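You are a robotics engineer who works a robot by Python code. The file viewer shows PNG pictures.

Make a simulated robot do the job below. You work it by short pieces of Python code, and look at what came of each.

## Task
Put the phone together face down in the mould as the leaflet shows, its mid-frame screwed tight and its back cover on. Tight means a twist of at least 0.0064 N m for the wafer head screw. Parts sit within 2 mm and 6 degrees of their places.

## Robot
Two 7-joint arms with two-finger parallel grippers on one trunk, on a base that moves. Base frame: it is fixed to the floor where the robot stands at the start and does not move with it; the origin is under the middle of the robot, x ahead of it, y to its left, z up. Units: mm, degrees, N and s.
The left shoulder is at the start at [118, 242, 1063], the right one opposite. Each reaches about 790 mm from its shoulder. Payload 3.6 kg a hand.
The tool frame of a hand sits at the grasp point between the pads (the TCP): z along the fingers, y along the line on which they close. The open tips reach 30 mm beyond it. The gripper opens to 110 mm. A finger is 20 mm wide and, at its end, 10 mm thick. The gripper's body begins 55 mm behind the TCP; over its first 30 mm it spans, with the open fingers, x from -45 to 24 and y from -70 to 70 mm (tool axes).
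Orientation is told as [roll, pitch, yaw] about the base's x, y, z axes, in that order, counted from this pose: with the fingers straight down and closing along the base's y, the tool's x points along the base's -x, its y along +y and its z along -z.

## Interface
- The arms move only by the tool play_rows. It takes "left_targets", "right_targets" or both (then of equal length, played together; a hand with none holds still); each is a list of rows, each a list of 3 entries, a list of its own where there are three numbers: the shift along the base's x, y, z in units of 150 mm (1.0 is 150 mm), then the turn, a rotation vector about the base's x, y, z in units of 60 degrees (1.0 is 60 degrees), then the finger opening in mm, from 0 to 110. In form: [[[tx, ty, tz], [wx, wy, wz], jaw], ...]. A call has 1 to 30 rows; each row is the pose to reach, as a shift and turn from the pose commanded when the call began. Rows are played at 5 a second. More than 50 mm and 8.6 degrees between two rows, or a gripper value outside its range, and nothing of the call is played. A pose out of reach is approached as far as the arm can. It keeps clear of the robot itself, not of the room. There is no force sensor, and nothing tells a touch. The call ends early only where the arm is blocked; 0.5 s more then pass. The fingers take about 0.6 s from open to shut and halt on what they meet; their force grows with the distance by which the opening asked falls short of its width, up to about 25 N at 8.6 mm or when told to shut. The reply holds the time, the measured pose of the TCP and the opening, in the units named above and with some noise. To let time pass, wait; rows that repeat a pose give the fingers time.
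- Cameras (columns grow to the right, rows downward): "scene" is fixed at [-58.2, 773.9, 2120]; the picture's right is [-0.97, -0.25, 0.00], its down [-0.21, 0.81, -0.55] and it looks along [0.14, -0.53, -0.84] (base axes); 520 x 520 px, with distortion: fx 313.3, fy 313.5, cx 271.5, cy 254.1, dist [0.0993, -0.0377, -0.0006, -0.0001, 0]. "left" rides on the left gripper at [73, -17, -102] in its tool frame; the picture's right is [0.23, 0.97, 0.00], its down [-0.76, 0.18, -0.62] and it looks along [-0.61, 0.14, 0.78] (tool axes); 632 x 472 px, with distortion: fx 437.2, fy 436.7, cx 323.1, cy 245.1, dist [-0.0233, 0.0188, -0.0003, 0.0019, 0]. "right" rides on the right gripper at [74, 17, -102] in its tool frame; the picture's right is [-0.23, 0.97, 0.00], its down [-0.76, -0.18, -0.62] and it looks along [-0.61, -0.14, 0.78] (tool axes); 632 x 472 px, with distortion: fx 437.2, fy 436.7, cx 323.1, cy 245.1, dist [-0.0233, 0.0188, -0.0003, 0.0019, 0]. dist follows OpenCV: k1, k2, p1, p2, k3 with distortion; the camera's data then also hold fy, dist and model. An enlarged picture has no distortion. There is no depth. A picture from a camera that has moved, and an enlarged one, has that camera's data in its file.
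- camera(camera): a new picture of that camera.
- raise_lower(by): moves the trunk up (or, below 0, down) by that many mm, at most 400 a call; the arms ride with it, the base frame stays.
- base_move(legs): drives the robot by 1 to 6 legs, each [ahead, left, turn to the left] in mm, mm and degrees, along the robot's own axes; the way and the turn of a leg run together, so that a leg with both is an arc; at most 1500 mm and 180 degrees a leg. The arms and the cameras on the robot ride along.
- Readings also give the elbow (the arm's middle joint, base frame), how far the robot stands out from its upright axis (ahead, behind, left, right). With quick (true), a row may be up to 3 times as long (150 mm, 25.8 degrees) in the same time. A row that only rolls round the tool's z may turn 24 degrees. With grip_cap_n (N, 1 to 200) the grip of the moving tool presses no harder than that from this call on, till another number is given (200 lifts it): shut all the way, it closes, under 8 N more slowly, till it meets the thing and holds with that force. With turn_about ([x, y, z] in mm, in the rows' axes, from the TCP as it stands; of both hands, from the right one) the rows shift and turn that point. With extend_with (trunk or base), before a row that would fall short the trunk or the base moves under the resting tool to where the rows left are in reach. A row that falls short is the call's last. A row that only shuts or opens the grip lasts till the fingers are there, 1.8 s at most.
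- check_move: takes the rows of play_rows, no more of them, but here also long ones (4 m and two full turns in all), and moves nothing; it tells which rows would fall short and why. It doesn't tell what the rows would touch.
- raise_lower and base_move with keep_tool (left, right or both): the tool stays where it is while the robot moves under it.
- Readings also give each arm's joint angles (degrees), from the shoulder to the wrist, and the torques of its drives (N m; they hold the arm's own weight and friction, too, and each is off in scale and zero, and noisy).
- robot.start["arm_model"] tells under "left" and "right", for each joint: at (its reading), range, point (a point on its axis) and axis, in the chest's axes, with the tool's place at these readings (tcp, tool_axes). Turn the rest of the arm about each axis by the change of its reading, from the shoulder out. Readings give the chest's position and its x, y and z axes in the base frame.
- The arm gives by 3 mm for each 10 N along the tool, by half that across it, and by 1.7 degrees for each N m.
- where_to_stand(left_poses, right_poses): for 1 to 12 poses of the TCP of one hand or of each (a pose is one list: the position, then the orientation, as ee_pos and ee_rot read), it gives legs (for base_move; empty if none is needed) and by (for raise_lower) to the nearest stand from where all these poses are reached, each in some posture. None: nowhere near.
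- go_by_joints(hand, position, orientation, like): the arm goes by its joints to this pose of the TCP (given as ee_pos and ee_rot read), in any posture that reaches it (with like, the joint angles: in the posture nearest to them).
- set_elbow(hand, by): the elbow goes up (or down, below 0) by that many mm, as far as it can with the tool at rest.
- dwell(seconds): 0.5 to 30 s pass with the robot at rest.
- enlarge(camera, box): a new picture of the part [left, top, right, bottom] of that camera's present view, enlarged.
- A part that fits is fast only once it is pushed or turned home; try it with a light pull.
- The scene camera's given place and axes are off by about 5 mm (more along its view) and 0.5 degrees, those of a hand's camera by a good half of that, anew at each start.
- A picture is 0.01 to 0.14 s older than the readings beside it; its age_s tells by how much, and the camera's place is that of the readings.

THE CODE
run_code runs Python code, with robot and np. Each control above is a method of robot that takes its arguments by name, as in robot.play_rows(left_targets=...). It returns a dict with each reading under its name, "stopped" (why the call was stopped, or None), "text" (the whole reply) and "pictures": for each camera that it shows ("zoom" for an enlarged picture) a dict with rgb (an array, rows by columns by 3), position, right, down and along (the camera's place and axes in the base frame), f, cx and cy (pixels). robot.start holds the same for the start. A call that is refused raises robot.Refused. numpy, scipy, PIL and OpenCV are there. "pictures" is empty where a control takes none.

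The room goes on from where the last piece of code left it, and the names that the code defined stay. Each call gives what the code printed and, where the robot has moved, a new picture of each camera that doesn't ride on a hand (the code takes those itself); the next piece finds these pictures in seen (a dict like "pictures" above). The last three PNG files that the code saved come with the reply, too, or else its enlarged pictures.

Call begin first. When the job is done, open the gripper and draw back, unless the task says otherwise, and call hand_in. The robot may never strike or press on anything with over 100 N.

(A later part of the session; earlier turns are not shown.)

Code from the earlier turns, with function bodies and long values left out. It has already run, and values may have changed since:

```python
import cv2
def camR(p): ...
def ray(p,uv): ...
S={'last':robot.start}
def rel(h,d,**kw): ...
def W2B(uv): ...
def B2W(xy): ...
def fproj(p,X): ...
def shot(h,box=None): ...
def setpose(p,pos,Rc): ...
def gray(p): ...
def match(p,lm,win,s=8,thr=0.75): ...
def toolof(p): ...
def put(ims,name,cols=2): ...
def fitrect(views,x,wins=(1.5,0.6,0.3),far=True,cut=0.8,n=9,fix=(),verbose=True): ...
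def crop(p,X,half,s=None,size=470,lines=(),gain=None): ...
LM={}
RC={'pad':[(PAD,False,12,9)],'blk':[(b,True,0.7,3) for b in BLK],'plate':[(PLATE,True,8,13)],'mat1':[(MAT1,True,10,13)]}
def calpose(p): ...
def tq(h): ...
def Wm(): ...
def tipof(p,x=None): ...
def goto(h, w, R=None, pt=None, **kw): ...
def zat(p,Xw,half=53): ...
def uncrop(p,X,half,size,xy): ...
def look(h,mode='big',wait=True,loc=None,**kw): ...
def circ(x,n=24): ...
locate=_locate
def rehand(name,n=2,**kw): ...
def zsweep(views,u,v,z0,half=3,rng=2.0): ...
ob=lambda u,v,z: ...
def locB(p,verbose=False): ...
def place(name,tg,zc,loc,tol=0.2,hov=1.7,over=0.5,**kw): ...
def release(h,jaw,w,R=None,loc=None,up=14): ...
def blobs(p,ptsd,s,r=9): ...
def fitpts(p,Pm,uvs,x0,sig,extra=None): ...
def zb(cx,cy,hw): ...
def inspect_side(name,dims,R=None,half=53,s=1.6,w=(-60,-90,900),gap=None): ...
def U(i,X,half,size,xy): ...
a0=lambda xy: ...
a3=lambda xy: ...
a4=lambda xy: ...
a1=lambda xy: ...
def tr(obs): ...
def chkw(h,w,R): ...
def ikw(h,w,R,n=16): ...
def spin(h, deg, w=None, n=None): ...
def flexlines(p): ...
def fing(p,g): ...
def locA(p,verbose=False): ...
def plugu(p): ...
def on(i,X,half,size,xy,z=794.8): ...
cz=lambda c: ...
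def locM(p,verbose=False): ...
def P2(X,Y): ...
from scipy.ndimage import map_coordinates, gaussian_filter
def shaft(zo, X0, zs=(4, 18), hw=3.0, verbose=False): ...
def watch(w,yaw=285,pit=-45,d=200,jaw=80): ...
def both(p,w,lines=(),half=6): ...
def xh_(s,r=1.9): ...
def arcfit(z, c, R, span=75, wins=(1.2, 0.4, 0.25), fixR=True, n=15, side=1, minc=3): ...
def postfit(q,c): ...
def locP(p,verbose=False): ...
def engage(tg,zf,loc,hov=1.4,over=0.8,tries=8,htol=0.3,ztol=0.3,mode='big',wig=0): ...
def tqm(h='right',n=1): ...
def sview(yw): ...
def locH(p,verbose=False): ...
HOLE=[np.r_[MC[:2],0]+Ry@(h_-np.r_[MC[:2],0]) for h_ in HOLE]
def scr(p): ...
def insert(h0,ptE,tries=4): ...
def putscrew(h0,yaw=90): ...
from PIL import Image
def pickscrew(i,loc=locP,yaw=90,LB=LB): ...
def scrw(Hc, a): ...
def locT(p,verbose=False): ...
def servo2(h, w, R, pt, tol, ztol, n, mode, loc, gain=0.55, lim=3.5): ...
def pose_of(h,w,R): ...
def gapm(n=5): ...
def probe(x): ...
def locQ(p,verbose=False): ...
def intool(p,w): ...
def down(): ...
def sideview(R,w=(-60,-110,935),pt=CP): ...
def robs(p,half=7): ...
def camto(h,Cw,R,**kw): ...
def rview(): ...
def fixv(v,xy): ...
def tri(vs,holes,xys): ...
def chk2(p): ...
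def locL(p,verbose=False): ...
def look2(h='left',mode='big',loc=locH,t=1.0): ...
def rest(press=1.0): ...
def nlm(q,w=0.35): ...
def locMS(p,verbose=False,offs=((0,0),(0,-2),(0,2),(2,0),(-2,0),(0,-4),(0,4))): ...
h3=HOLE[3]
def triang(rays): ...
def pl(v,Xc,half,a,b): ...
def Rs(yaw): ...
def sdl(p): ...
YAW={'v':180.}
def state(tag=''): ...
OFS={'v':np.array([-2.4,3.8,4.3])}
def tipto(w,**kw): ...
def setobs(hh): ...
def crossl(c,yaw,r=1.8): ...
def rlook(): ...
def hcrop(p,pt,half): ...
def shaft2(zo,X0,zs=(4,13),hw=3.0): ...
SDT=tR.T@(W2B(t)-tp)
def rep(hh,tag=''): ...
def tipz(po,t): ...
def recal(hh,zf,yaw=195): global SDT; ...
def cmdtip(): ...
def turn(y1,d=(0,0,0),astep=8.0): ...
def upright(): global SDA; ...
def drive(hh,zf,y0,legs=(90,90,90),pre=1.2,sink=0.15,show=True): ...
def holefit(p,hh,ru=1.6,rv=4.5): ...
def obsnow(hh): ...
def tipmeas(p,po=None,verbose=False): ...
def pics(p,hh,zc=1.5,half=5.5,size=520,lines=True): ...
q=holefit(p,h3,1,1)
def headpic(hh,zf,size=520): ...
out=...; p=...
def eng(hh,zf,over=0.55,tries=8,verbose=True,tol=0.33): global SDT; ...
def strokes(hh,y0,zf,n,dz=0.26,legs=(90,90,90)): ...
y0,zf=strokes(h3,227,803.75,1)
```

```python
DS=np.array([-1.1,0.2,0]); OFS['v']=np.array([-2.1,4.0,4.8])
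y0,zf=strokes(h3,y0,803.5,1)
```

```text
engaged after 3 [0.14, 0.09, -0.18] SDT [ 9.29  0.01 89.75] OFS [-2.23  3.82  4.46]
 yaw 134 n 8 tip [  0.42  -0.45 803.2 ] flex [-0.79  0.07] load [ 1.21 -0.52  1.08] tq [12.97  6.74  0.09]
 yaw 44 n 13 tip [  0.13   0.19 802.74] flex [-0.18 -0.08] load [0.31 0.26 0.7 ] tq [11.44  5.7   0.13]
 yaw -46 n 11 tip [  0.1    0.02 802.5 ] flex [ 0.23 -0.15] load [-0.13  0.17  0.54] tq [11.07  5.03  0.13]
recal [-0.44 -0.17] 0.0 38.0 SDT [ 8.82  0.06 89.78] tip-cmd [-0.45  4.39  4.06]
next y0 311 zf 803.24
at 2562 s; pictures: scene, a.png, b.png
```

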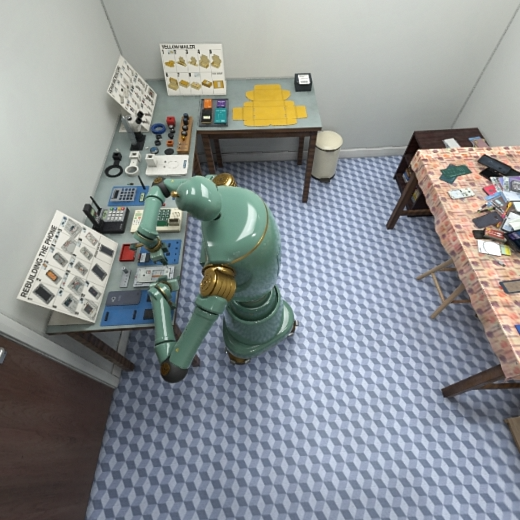

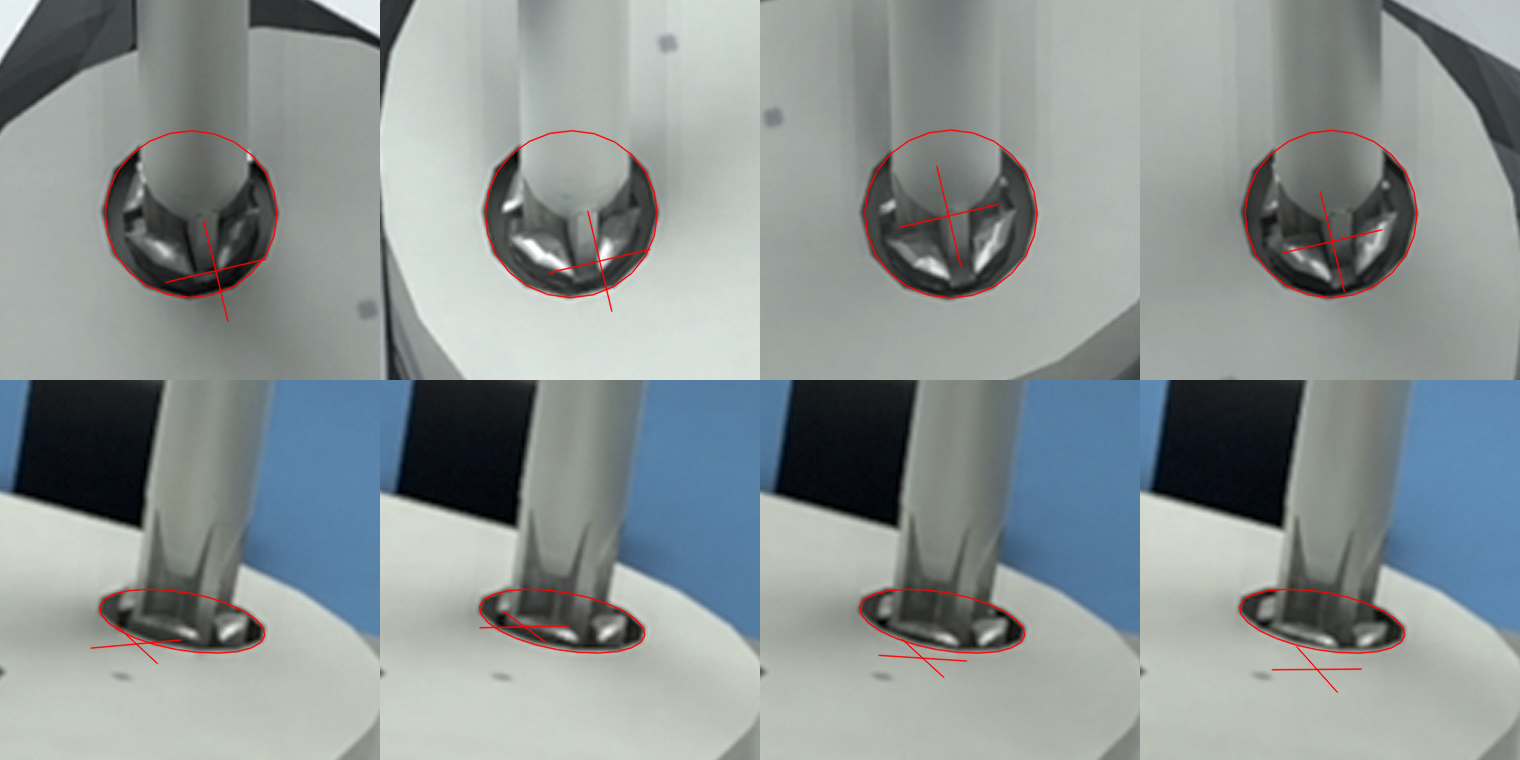

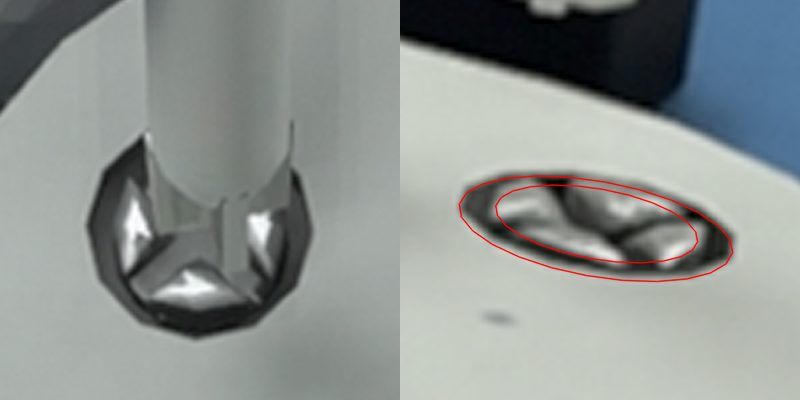

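```python
def t7(n=12): return np.mean([robot.camera(camera='right')['right_joint torques'][6] if False else robot.dwell(seconds=0.5)['right_joint torques'][6] for i in range(2)])
r=robot.camera(camera='right'); print([k for k in r if k not in('pictures','text')])
def fine(hh,n,step=30,sink=0.03,lim=0.2,size=300):
    A=[];B=[]
    for i in range(n):
        turn(YAW['v']-step,d=(0,0,-sink)); t_=tq('right')[6]; p=rep(hh); a,b=pics(p,hh,zc=1,half=3.6,size=size,lines=False); A.append(a); B.append(b)
        if min(t_,tq('right')[6])>lim: print('torque up'); break
    put(A+B,'a.png',cols=len(A)); return p
upright(); turn(222); p=eng(h3,803.28)
if p['done']:
    tipto(np.r_[h3[:2],803.28-1.3]); p=fine(h3,5)
```

```text
['stopped', 'taken']
  engaged after 8 [-0.01, 0.08, -0.03] SDT [ 9.18  0.16 89.76] OFS [-1.15  4.69  4.12]
 yaw 192 n 14 tip [  0.17  -0.01 802.92] flex [ 0.04 -0.07] load [0.13 0.05 0.97] tq [12.21  6.34  0.1 ]
 yaw 162 n 12 tip [  0.14  -0.12 802.5 ] flex [ 0.1 -0.1] load [ 0.04 -0.02  0.58] tq [12.29  5.75  0.14]
 yaw 132 n 9 tip [  0.18  -0.43 802.55] flex [ 0.15 -0.17] load [ 0.03 -0.26  0.66] tq [12.65  6.31  0.13]
 yaw 102 n 5 tip [  0.02   0.18 802.67] flex [0.07 0.76] load [-0.05 -0.58  0.81] tq [12.53  6.59  0.1 ]
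 yaw 72 n 6 tip [  0.11  -0.03 802.08] flex [0.5  1.09] load [-0.39 -1.12  0.25] tq [12.01  6.15  0.09]
at 2588 s; pictures: scene, a.png
```

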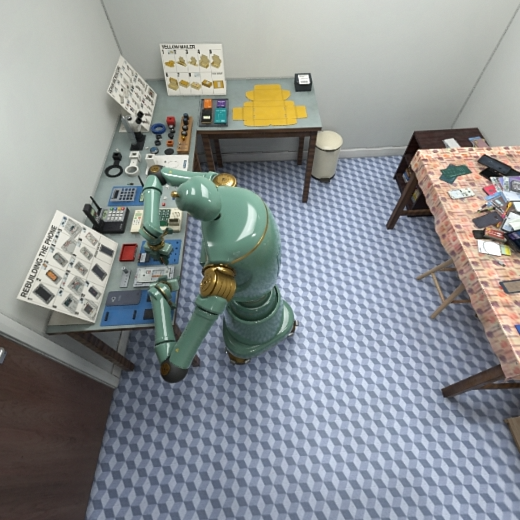

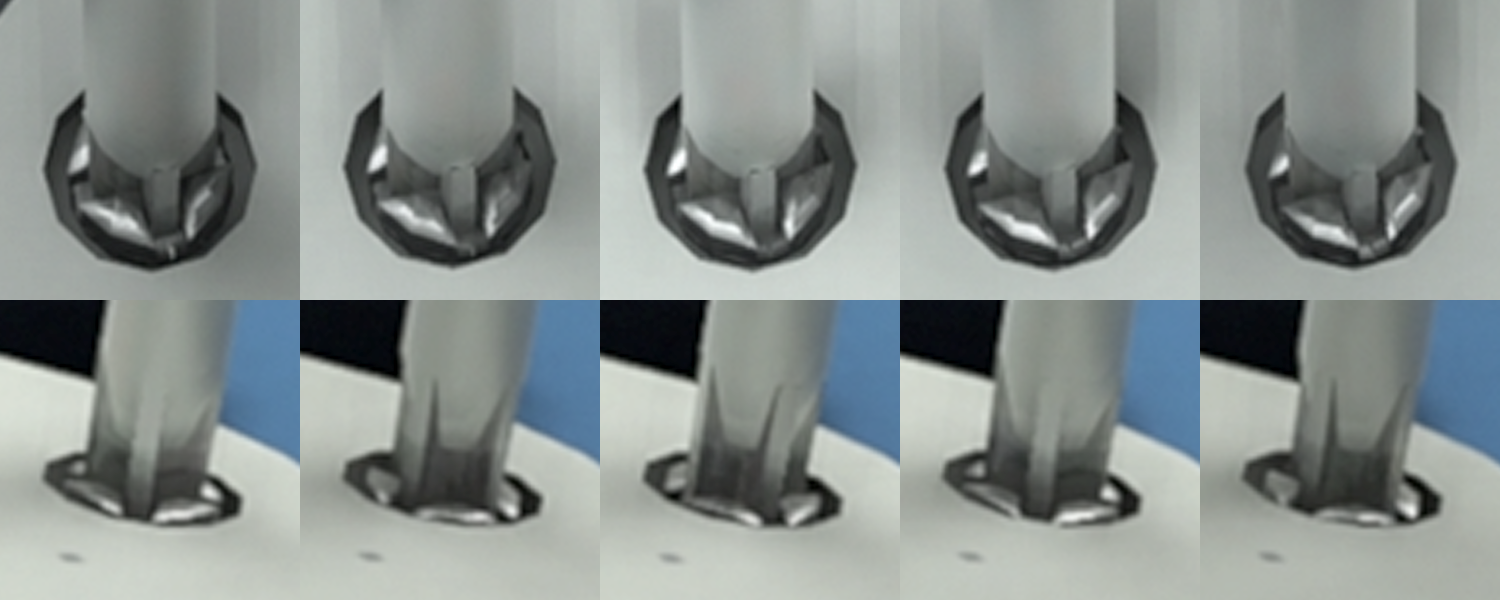

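```python
rel('right',Wm()@np.array([0,-0.3,-0.6]),verbose=False); p=fine(h3,4)
```

```text
yaw 42 n 12 tip [ -2.45  -1.3  802.6 ] flex [-0.98 -0.15] load [-1.47 -0.85  1.4 ] tq [11.77  5.94  0.12]
 yaw 12 n 16 tip [ -3.01   0.09 802.82] flex [-0.74  0.59] load [-2.27 -0.2   1.65] tq [12.55  5.73  0.25]
torque up
at 2592 s; pictures: scene, a.png
```

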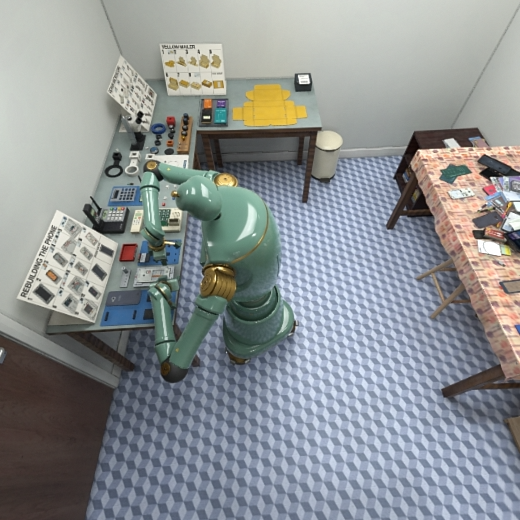

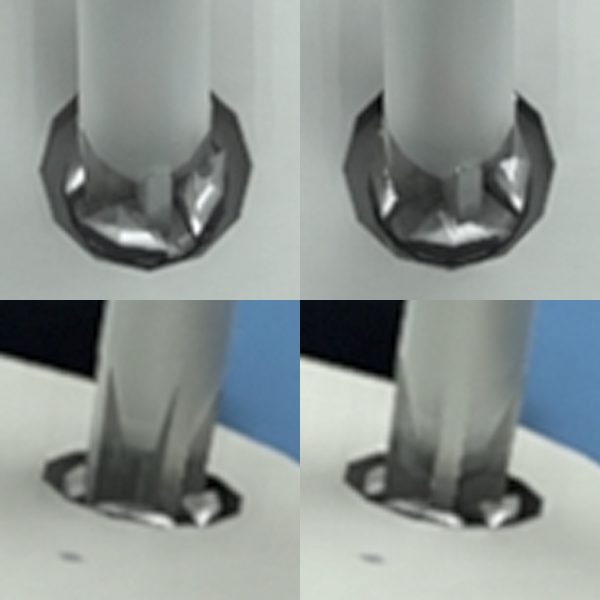

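```python
rel('right',[0,0,7],verbose=False); p=rlook(); print(tipof(p,SDT),tq('right'),S['last']['right_finger_gap'])
X=tipof(p,SDT); a=crop(zat(p,X,53),X,8,size=400,gain=0.8,lines=[B2W(l) for l in sdl(p)])
p=recal(h3,803.1); put([a]+pics(p,h3,zc=2.5,half=6,size=400)+[headpic(h3,803.1,400)],'a.png',cols=4); print(p['x'])
Image.fromarray(p['rgb'][::-1,::-1]).save('b.png')
```

```text
[-66.95 -28.66 809.  ] [13.29  1.17  6.61 -1.01 -0.54 -0.31  0.28] 13.5
recal [ 0.71 -0.36] 0.5 0.6 SDT [ 9.73  0.68 89.21] tip-cmd [-1.09  3.4   3.88]
[ 0.01  0.01 -0.02 -0.01 -0.    0.07]
at 2600 s; pictures: scene, a.png, b.png
```

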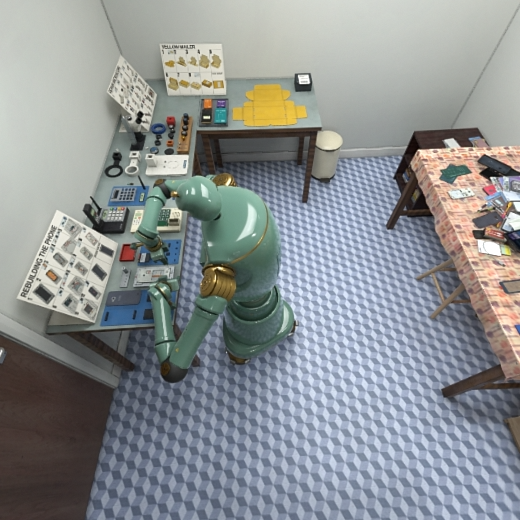

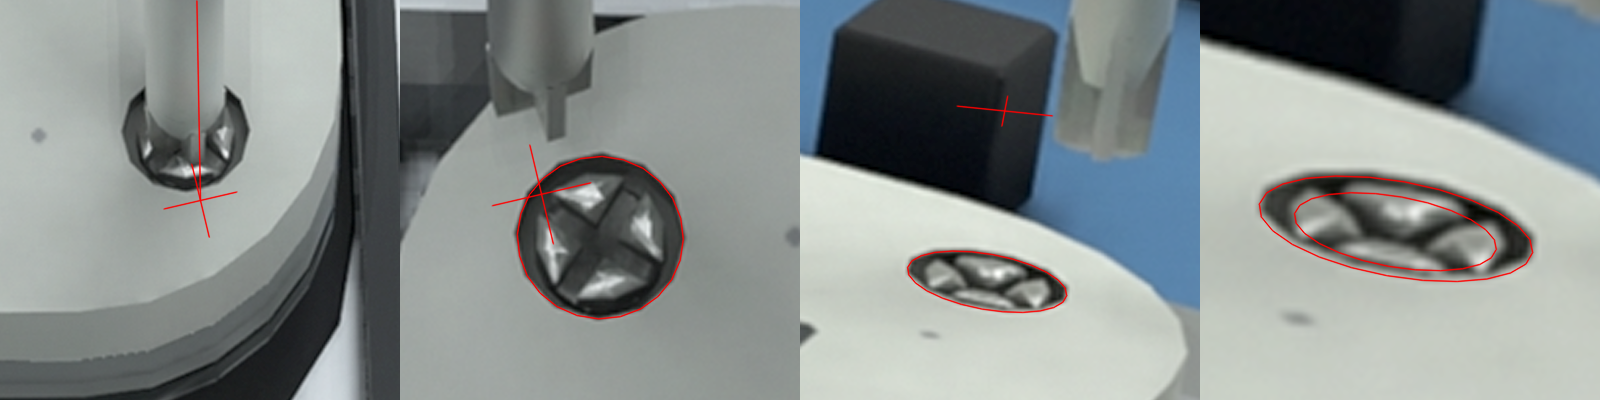

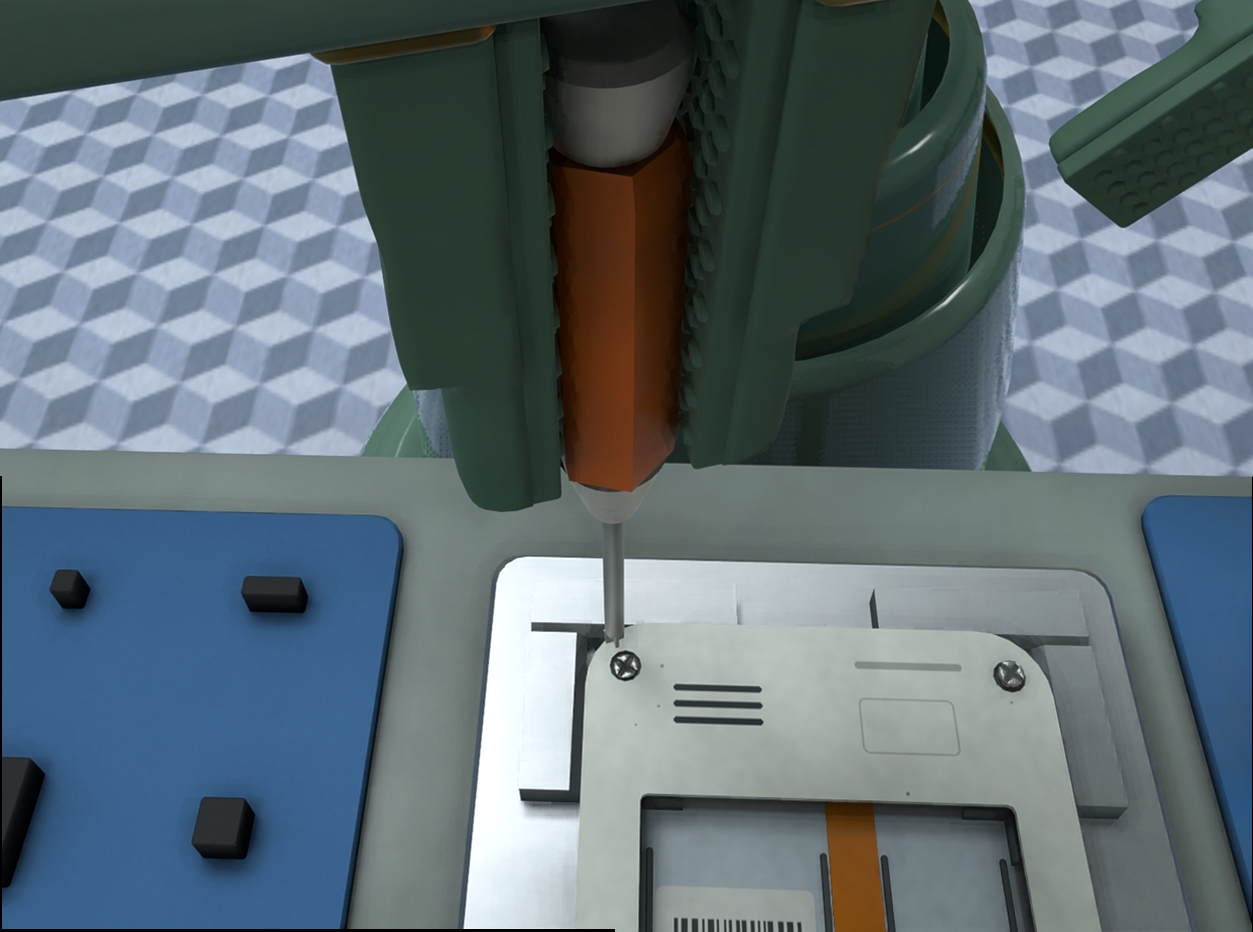

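```python
z,zo,Xc,half,size=S['zz']
x,er=triang([ray(z,uncrop(z,Xc,half,size,(143,102))),ray(zo,uncrop(zo,Xc,half,size,(302,152)))]); tp,tR=toolof(p); SDT=tR.T@(x-tp); print(SDT,er)
rel('right',[0,0,25],verbose=False); upright()
tipto([-20,0,850]); 
pr=look('right','big',loc=lambda p:locate(p,['mould','batt','cover'],['blk','plate','mat1','batt','ris'],sp=3))
print(fitrect([pr],RC['mid'][0][0],cut=9,n=15,fix=(2,)),fitrect([pr],RC['mid'][1][0],far=False,cut=2,fix=(2,)))
po=look('left','big',loc=locMS); ims=[]
for hh in HOLE:
    ims.append(crop(zat(po,hh,53),hh,6,size=380,gain=0.8,lines=[circ(np.r_[hh,2.37])]))
put(ims,'a.png',cols=4); Image.fromarray(pr['rgb'][::-1,::-1]).save('b.png'); Image.fromarray(po['rgb'][::-1,::-1]).save('c.png')
```

```text
[ 6.85 -0.03 89.97] [np.float64(0.11663406940090683), np.float64(0.11663406940080256)]
  loc lm 0 edge 30 med 0.026 corr [-0.41  0.42  2.01 -0.01 -0.    0.07] sd [0.31 0.29 0.18 0.06 0.07 0.04]
[ -0.22   0.06 803.86 144.33  70.06  -0.1 ] n [0 1 8 8] med 0.013
[-17.63   0.06 803.88  54.95  52.91  -0.12] n [9 8 9 9] med 0.008
[ -0.22   0.06 803.86 144.33  70.06  -0.1 ] [-17.63   0.06 803.88  54.95  52.91  -0.12]
at 2603 s; pictures: scene, a.png, b.png, c.png
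```

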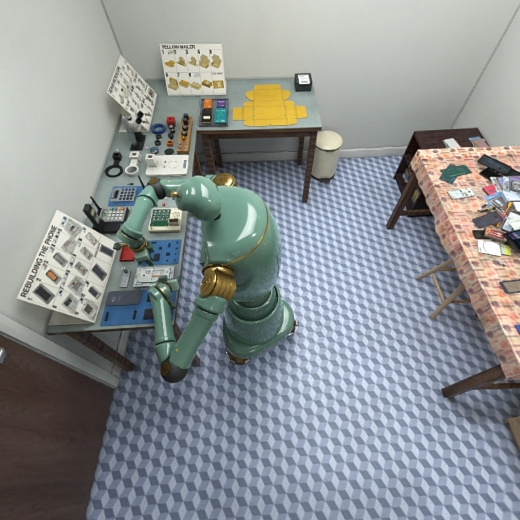

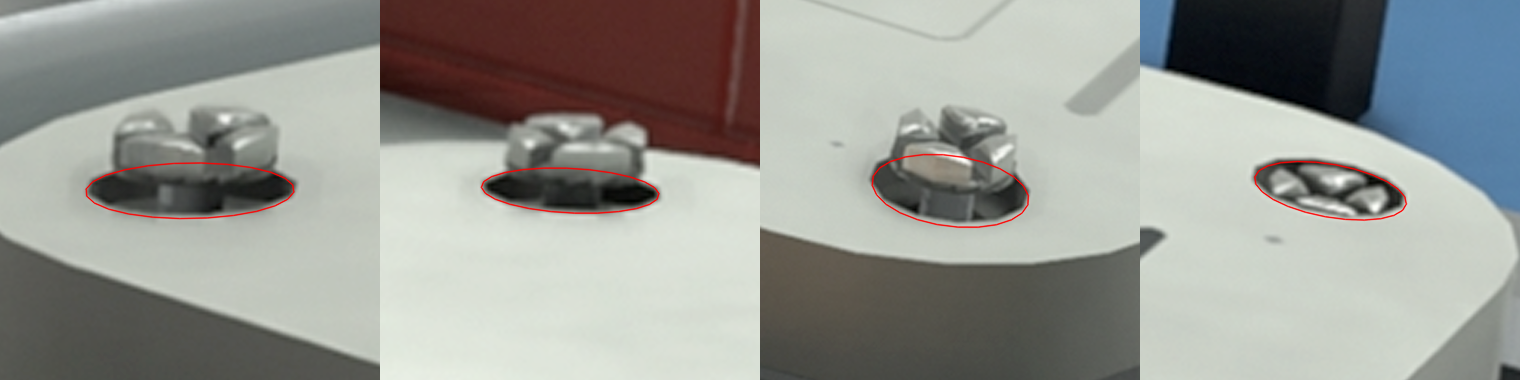

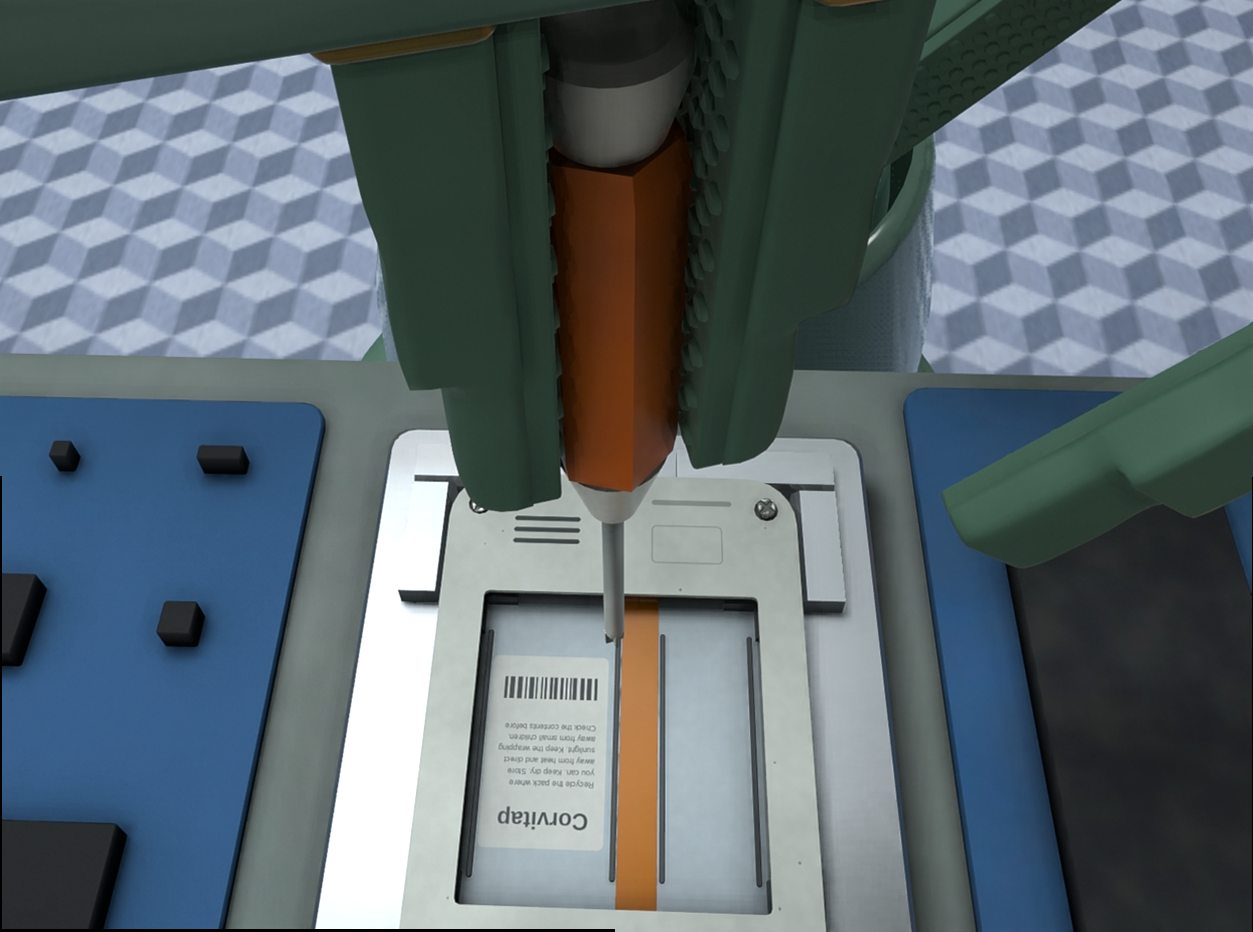

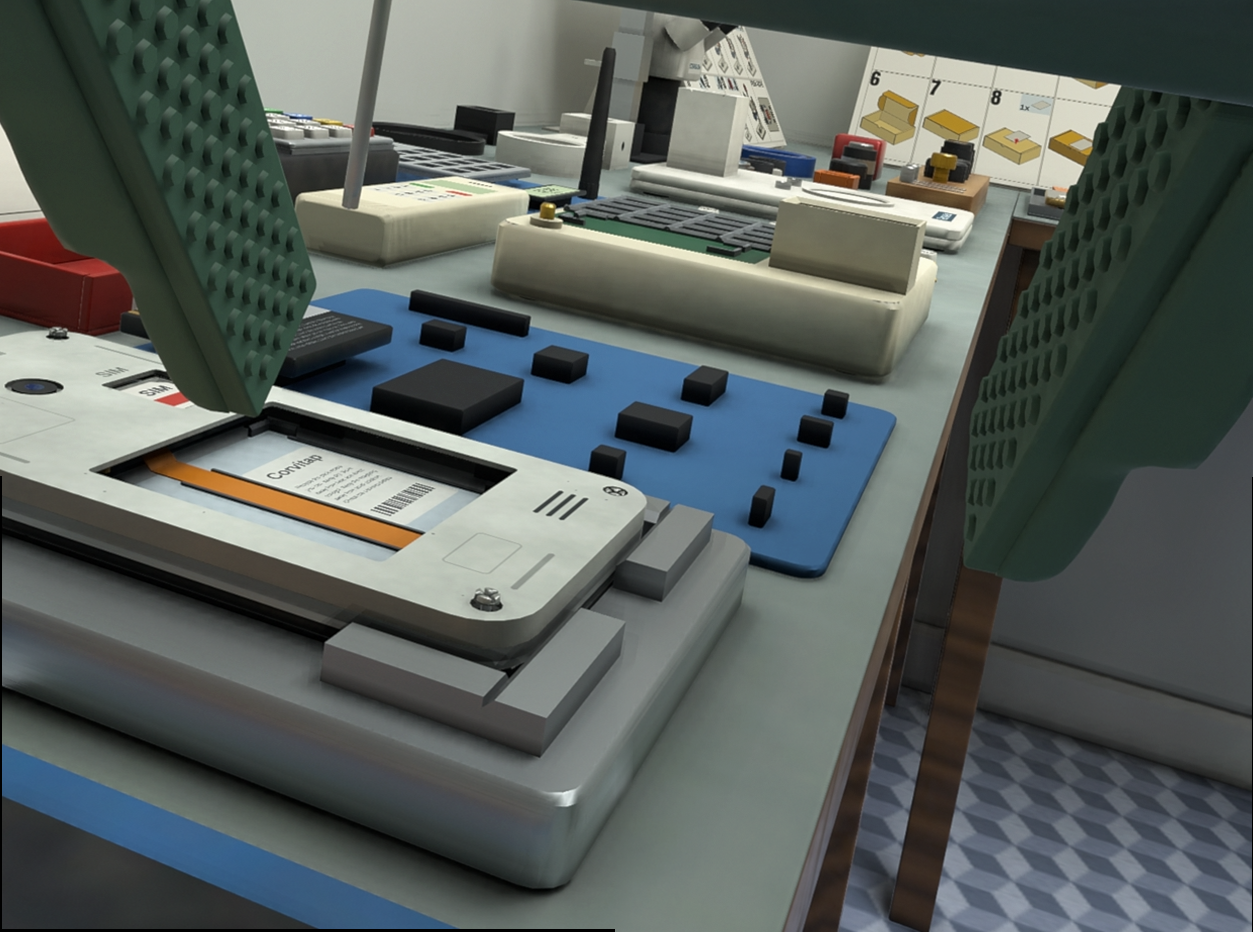

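```python
def locMid(p,verbose=False,offs=((0,0),(0,-2),(0,2),(2,0),(-2,0),(0,-4),(0,4),(2,2),(-2,2),(2,-2),(-2,-2))):
    gray(p); p0=calpose(p); best=None
    for o in offs:
        pr=setpose(p0,p0['position']+Wm()@np.array([o[0],o[1],0.]),camR(p0))
        q=locate(p,['mid'],['mid','holes'],verbose=False,sp=2.0,sr=0.1,prior=pr)
        if not q['ok']: continue
        n=sum(match(q,lm,0.35,s=8) is not None for lm in LM['mid']); q['n']=n
        if best is None or n>best['n']: best=q
        if n>=4: break
    return best
print(len(LM['mid']),len(LM['mould']),RC['blk'],RC['sblk'])
V=[]
for w,R in (([-20,0,850],None),([30,0,860],Rs(90)),([10,0,860],Rs(10))):
    if R is not None: goto('right',w,R,pt=SDT,verbose=False)
    q=look('right','big',loc=locMid); print(q['n'],q['sd'][:3],q['med']); V.append(q)
YAW['v']=10
print(fitrect(V,RC['plate'][0][0],cut=8,n=13))
for b in RC['blk']: print(b[0][:3],fitrect(V,b[0],cut=b[2],n=b[3],fix=(2,3,4,5),verbose=False)[:2]-b[0][:2])
Image.fromarray(V[1]['rgb'][::-1,::-1]).save('a.png')
```

```text
17 13 [(array([ 77.72,  27.79, 799.15,   7.31,  33.05,   0.  ]), True, 0.7, 3), (array([ 60.36,  40.63, 799.13,  24.04,   7.42,   0.  ]), True, 0.7, 3), (array([ 77.59, -27.83, 799.2 ,   7.44,  32.99,   0.  ]), True, 0.7, 3), (array([ 60.33, -40.62, 799.12,  24.06,   7.45,   0.  ]), True, 0.7, 3), (array([-77.68,  27.84, 799.05,   7.4 ,  33.  ,   0.  ]), True, 0.7, 3), (array([-60.38,  40.69, 799.05,  24.05,   7.3 ,   0.  ]), True, 0.7, 3), (array([-77.68, -27.76, 799.03,   7.42,  32.98,   0.  ]), True, 0.7, 3), (array([-60.39, -40.56, 799.02,  24.07,   7.4 ,   0.  ]), True, 0.7, 3)] [(array([135.27,  -0.08, 788.43,  32.61,  94.73,  -0.02]), False, 3.5, 9)]
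13 [0.31 0.36 0.21] 0.034128635193190635
7 [0.31 0.36 0.15] 0.022561014519394393
1 [0.32 0.39 0.22] 0.021429914350461703
[  0.04  -0.05 793.46 176.29 102.2    0.03] n [14  4 26 15] med 0.011
[  0.04  -0.05 793.46 176.29 102.2    0.03]
[ 77.72  27.79 799.15] [ 0.   -0.08]
[ 60.36  40.63 799.13] [-0.04 -0.08]
[ 77.59 -27.83 799.2 ] [0.07 0.04]
[ 60.33 -40.62 799.12] [0.05 0.03]
[-77.68  27.84 799.05] [ 0.03 -0.09]
[-60.38  40.69 799.05] [ 0.09 -0.1 ]
few
[-77.68 -27.76 799.03] [0. 0.]
few
[-60.39 -40.56 799.02] [0. 0.]
at 2610 s; pictures: scene, a.png
```

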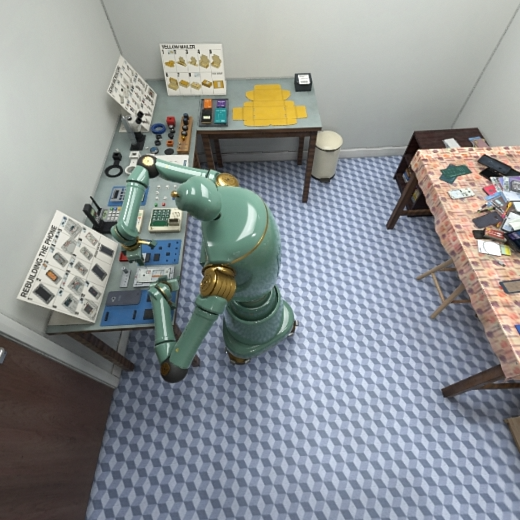

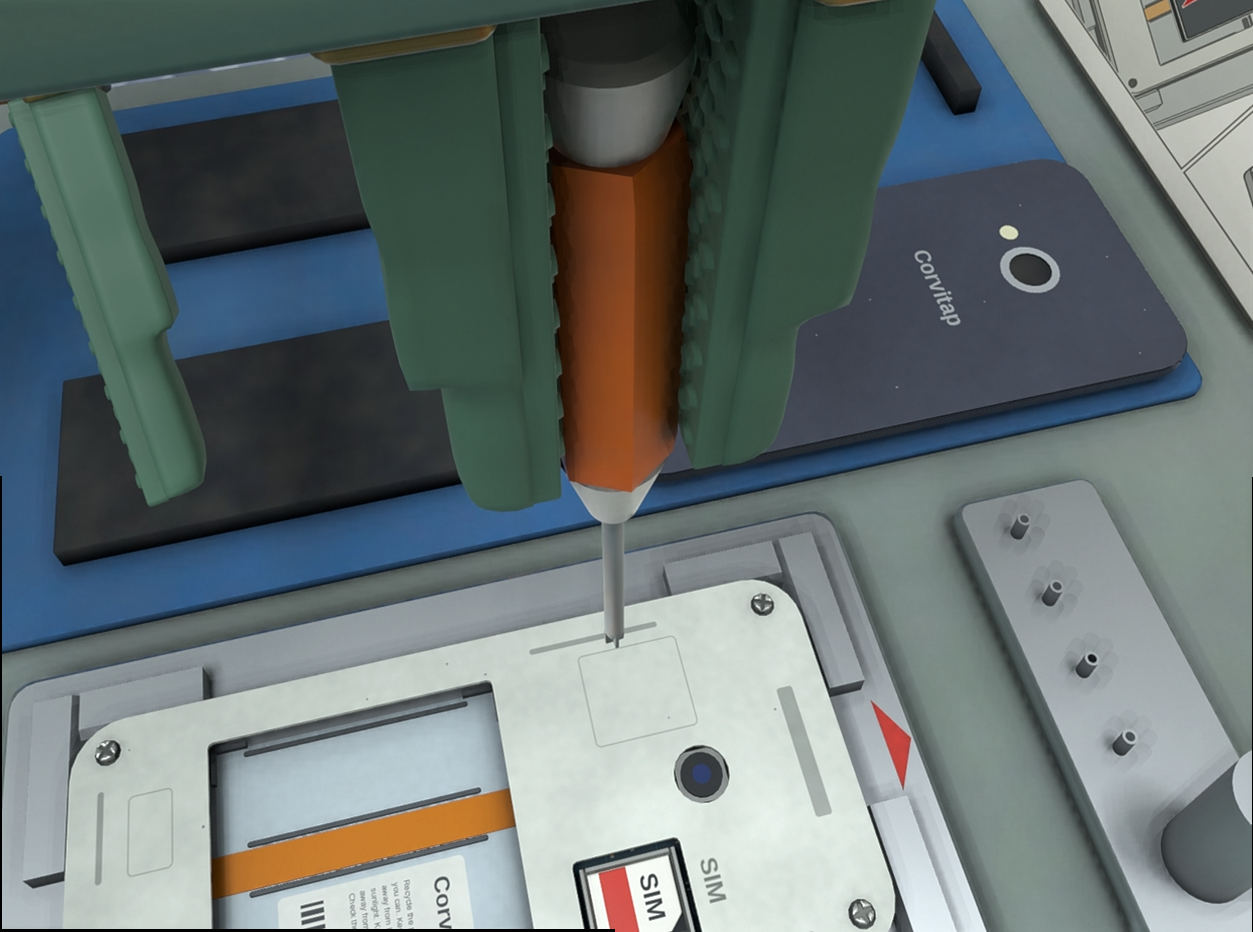

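```python
DS=np.array([-0.7,0.2,0])
def shaft2(zo,X0,zs=(4,13),hw=3.6,_f=shaft2): return _f(zo,X0,zs,hw)
def setup(hh,oyaw=280,d=240,zf=805.0):
    global SDT
    S['hh']=hh; t=cmdtip()+OFS['v']; tipto([t[0],t[1],max(t[2],835)])
    watch(hh+[0,0,5],yaw=oyaw,pit=-45,d=d); setobs(hh)
    turn(195); upright(); tipto(np.r_[hh[:2],825]); p=rlook(); OFS['v']=tipof(p,SDT)-cmdtip(); O=[]
    for y in (15,105,195):
        turn(y); tipto(np.r_[hh[:2],813]); p=rlook(); O.append(tipof(p,SDT)-cmdtip()); print(y,p['n'],O[-1],np.round(S['last']['right_joint angles']).astype(int))
    OFS['v']=np.mean(O,0); OFS['m']=OFS['v'].copy()
    q=obsnow(hh); print('rim',q['hs'],q['hd'])
    Xc=np.r_[hh[:2],zf+0.1]; z=zat(p,Xc,53); S['zc']=z
    # rectified view of the head, +u to the right, +v up
    g=np.linspace(-3,3,480); P=Xc+np.stack(np.broadcast_arrays(g[None,:],-g[:,None],0.),-1); uv=fproj(z,W2B(P)).astype(np.float32); im=cv2.remap(z['rgb'],uv[...,0],uv[...,1],cv2.INTER_CUBIC); im=(255*(im/255.)**0.8).astype(np.uint8)
    for a in range(0,360,10):
        c_,s_=np.cos(np.radians(a)),-np.sin(np.radians(a)); cv2.line(im,(int(240+170*c_),int(240+170*s_)),(int(240+(200 if a%90 else 230)*c_),int(240+(200 if a%90 else 230)*s_)),(255,0,0),1)
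    p=recal(hh,zf); put([im]+pics(p,hh,zc=3,half=6,size=480),'a.png',cols=3); return p
h2=HOLE[2]; p=setup(h2)
```

```text
left tips [-85.98 107.05 845.65]
observer 9 [-124.95  250.97  889.38]
15 15 [-2.85  4.71  3.96] [ 115    6 -108  109  119  -82  108]
105 9 [-2.07  3.86  5.41] [ 101   10  -95  108  119 -100   22]
195 16 [-1.91  4.4   4.12] [  90    8  -85  106  124 -120  -58]
rim 48.50381 [-0.09 -0.04  0.03]
recal [ 0.03 -0.06] 0.02 28.1 SDT [ 6.86  0.03 89.95] tip-cmd [-1.51  3.97  4.49]
at 2636 s; pictures: scene, a.png
```

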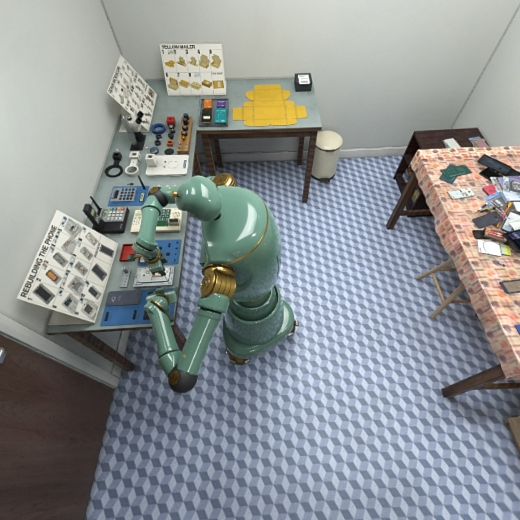

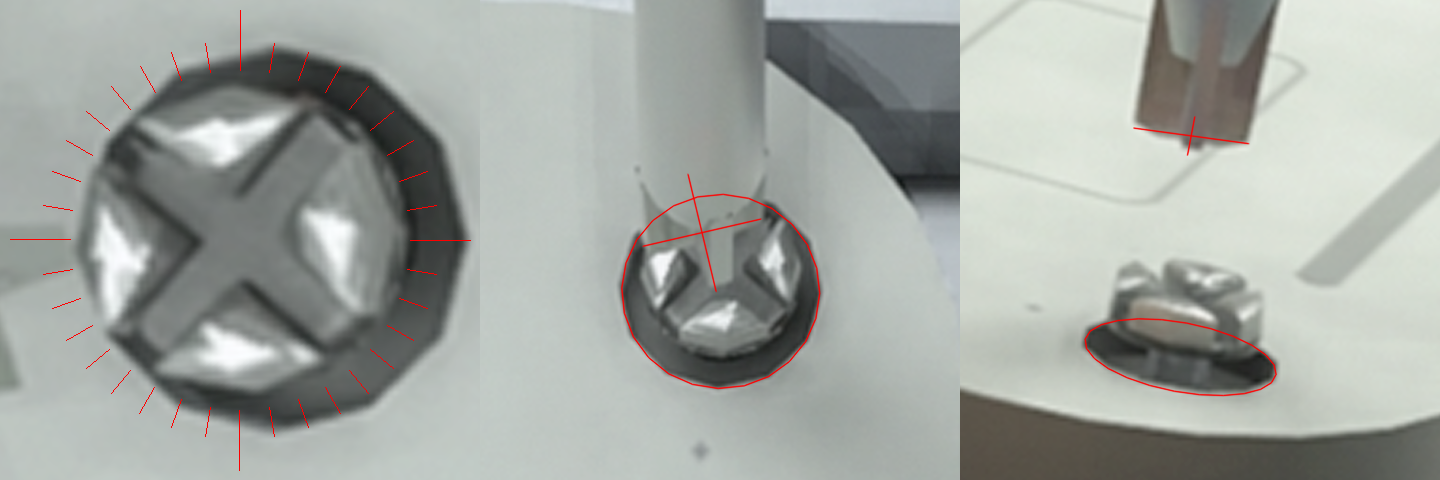

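```python
def rep(hh,tag=''):
    p=rlook(); t,d=tipmeas(p); ld=tipof(p,SDT)-cmdtip()-OFS['v']; p['t']=t; p['flex']=d; p['load']=ld
    print(tag,'yaw',YAW['v'],'n',p['n'],'tip',t-np.r_[hh[:2],0],'flex',d,'load',ld,'tq7',tq('right')[6]); return p
def fb(p,hh,pre=0.9):
    if np.hypot(*(p['t']-hh)[:2])>0.8 or np.hypot(*p['flex'])>2: return np.zeros(3)
    return np.r_[np.clip(0.45*p['flex'],-0.5,0.5),np.clip(0.5*(p['load'][2]-pre),-0.3,0.2)]
def drive(hh,zf,y0,legs=(90,90,90),pre=1.0,sink=0.09):
    upright(); turn(y0); p=eng(hh,zf); ims=pics(p,hh,size=300)
    if not p['done']: put(ims,'a.png',cols=2); return None
    OFS['m']=0.75*OFS['m']+0.25*OFS['v']; OFS['v']=0.6*OFS['m']+0.4*OFS['v']
    tipto(np.r_[hh[:2],zf-0.3-pre]); d=np.zeros(3)
    for L in legs:
        turn(YAW['v']-L,d=d+[0,0,-sink*L/90]); p=rep(hh); ims+=pics(p,hh,size=300,half=4.2,lines=False); d=fb(p,hh)
        if tq('right')[6]>0.2: print('TORQUE'); put(ims[0::2]+ims[1::2],'a.png',cols=len(ims)//2); return None
    S['strip']=S.get('strip',[])+ims[-2:]; return p
def strokes(hh,y0,zf,n,dz=0.27):
    out=[]; S['strip']=[]
    for i in range(n):
        p=drive(hh,zf,y0)
        if p is None: break
        y0=YAW['v']+270-1; zf-=dz
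        p=recal(hh,zf); out+=[headpic(hh,zf,300)]
    if out: put(S['strip'][0::2]+S['strip'][1::2]+out,'b.png',cols=len(out))
    print('next y0',y0,'zf',zf); return y0,zf
y0,zf=strokes(h2,231,804.85,3)
```

```text
engaged after 4 [0.05, 0.0, -0.1] SDT [ 6.86  0.03 89.95] OFS [-2.13  4.37  4.03]
 yaw 141 n 8 tip [  0.13  -0.03 804.22] flex [ 0.04 -0.2 ] load [0.08 0.18 0.76] tq7 0.11
 yaw 51 n 15 tip [  0.2    0.15 804.51] flex [0.01 0.2 ] load [0.17 0.05 1.21] tq7 0.09
 yaw -39 n 9 tip [  0.17  -0.16 803.96] flex [-0.05 -0.05] load [ 0.19 -0.11  0.59] tq7 0.11
recal [-0.02 -0.03] -0.06 31.7 SDT [ 6.83  0.06 90.01] tip-cmd [-1.39  3.95  4.4 ]
  engaged after 3 [0.01, 0.23, 0.04] SDT [ 7.07  0.01 90.  ] OFS [-1.63  3.94  4.43]
 yaw 140 n 8 tip [  0.22  -0.26 803.58] flex [ 0.03 -0.21] load [ 0.18 -0.05  0.39] tq7 0.12
 yaw 50 n 14 tip [  0.27   0.14 804.21] flex [0.2  0.37] load [ 0.05 -0.14  1.36] tq7 0.08
 yaw -40 n 8 tip [ -0.02   0.16 803.9 ] flex [0.1  0.03] load [-0.23  0.06  0.94] tq7 0.1
recal [-0.33 -0.02] -0.02 30.6 SDT [ 6.75 -0.05 90.04] tip-cmd [-1.76  3.99  4.55]
  engaged after 4 [0.05, 0.08, -0.04] SDT [ 6.86  0.02 90.03] OFS [-1.19  4.29  4.48]
 yaw 139 n 8 tip [  0.21   0.   803.51] flex [ 0.08 -0.17] load [0.12 0.17 0.59] tq7 0.09
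 yaw 49 n 14 tip [  0.24   0.16 803.86] flex [0.06 0.16] load [0.15 0.07 1.19] tq7 0.09
 yaw -41 n 7 tip [  0.13  -0.26 803.48] flex [ 0.03 -0.17] load [ 0.04 -0.09  0.75] tq7 0.09
recal [ 0.01 -0.01] 0.08 30.0 SDT [ 6.86  0.03 89.95] tip-cmd [-0.79  4.25  4.56]
next y0 228 zf 804.0400000000001
at 2719 s; pictures: scene, b.png
```

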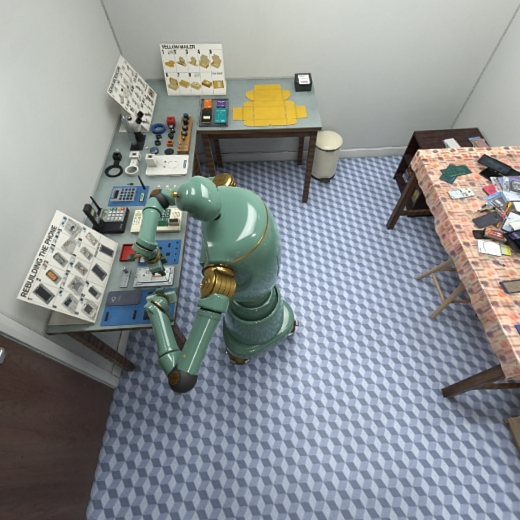

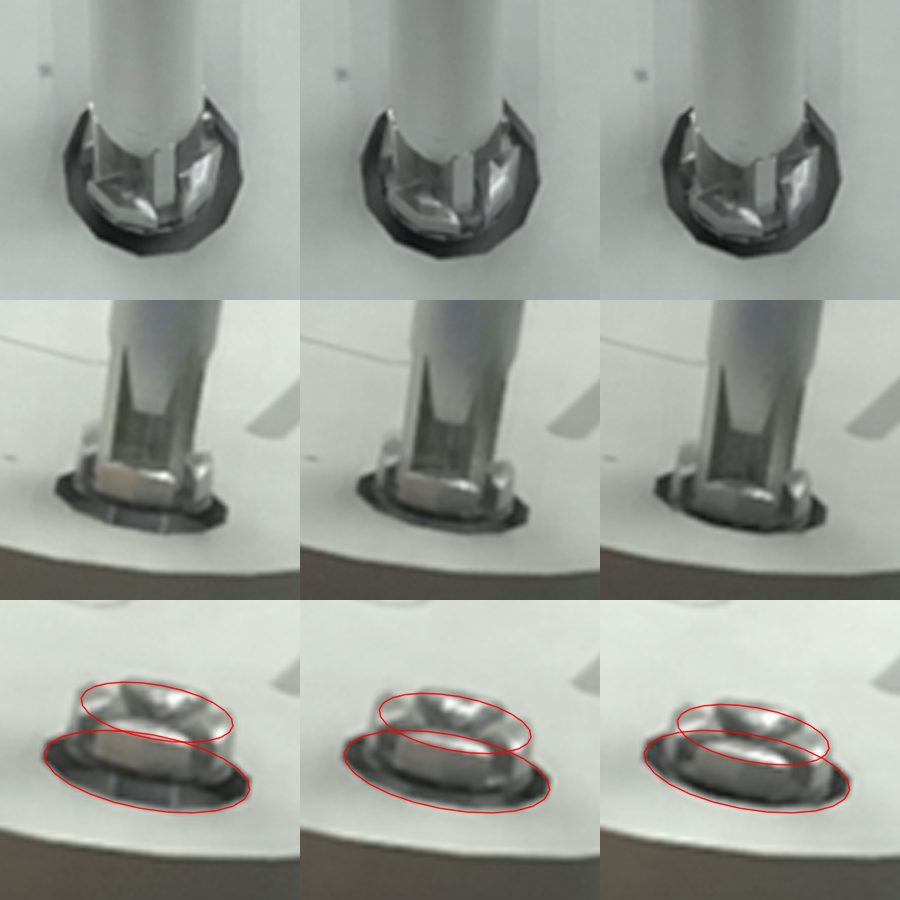

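```python
y0,zf=strokes(h2,y0,804.07,3,dz=0.26)
```

```text
engaged after 2 [-0.07, -0.26, -0.03] SDT [ 7.03  0.06 89.94] OFS [-1.68  3.82  4.12]
 yaw 138 n 8 tip [  0.15  -0.14 803.62] flex [-0.13 -0.06] load [ 0.28 -0.08  0.94] tq7 0.09
 yaw 48 n 13 tip [  0.08   0.1  803.8 ] flex [0.24 0.27] load [-0.1  -0.14  1.19] tq7 0.09
 yaw -42 n 8 tip [  0.14   0.04 803.  ] flex [-0.07  0.01] load [ 0.16 -0.07  0.34] tq7 0.11
recal [-0.14  0.04] 0.0 33.3 SDT [ 6.9  -0.02 89.95] tip-cmd [-1.13  4.05  4.44]
  engaged after 1 [0.07, -0.2, -0.05] SDT [ 7.06  0.07 89.94] OFS [-1.63  4.17  4.37]
 yaw 137 n 8 tip [  0.1   -0.01 803.37] flex [-0.2  0.1] load [ 0.3  -0.11  0.95] tq7 0.1
 yaw 47 n 13 tip [  0.02   0.15 803.51] flex [0.22 0.2 ] load [-0.11 -0.09  1.16] tq7 0.11
 yaw -43 n 6 tip [ -0.01   0.27 802.91] flex [-0.08  0.27] load [ 0.06 -0.13  0.52] tq7 0.08
recal [-0.19  0.  ] 0.16 33.6 SDT [ 6.86  0.02 89.79] tip-cmd [-0.87  4.75  4.97]
  engaged after 1 [0.08, -0.06, -0.14] SDT [ 7.07  0.1  89.78] OFS [-1.69  4.32  4.25]
 yaw 136 n 8 tip [  0.12  -0.08 803.16] flex [-0.32 -0.02] load [ 0.44 -0.05  1.  ] tq7 0.12
 yaw 46 n 14 tip [  0.07   0.11 803.42] flex [0.28 0.43] load [-0.06 -0.32  1.3 ] tq7 0.08
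 yaw -44 n 7 tip [  0.1    0.18 803.15] flex [0.15 0.02] load [-0.02 -0.02  0.92] tq7 0.11
recal [-0.15 -0.04] 0.24 28.5 SDT [ 6.9   0.09 89.55] tip-cmd [0.14 4.57 3.82]
next y0 225 zf 803.2900000000001
at 2785 s; pictures: scene, b.png
```

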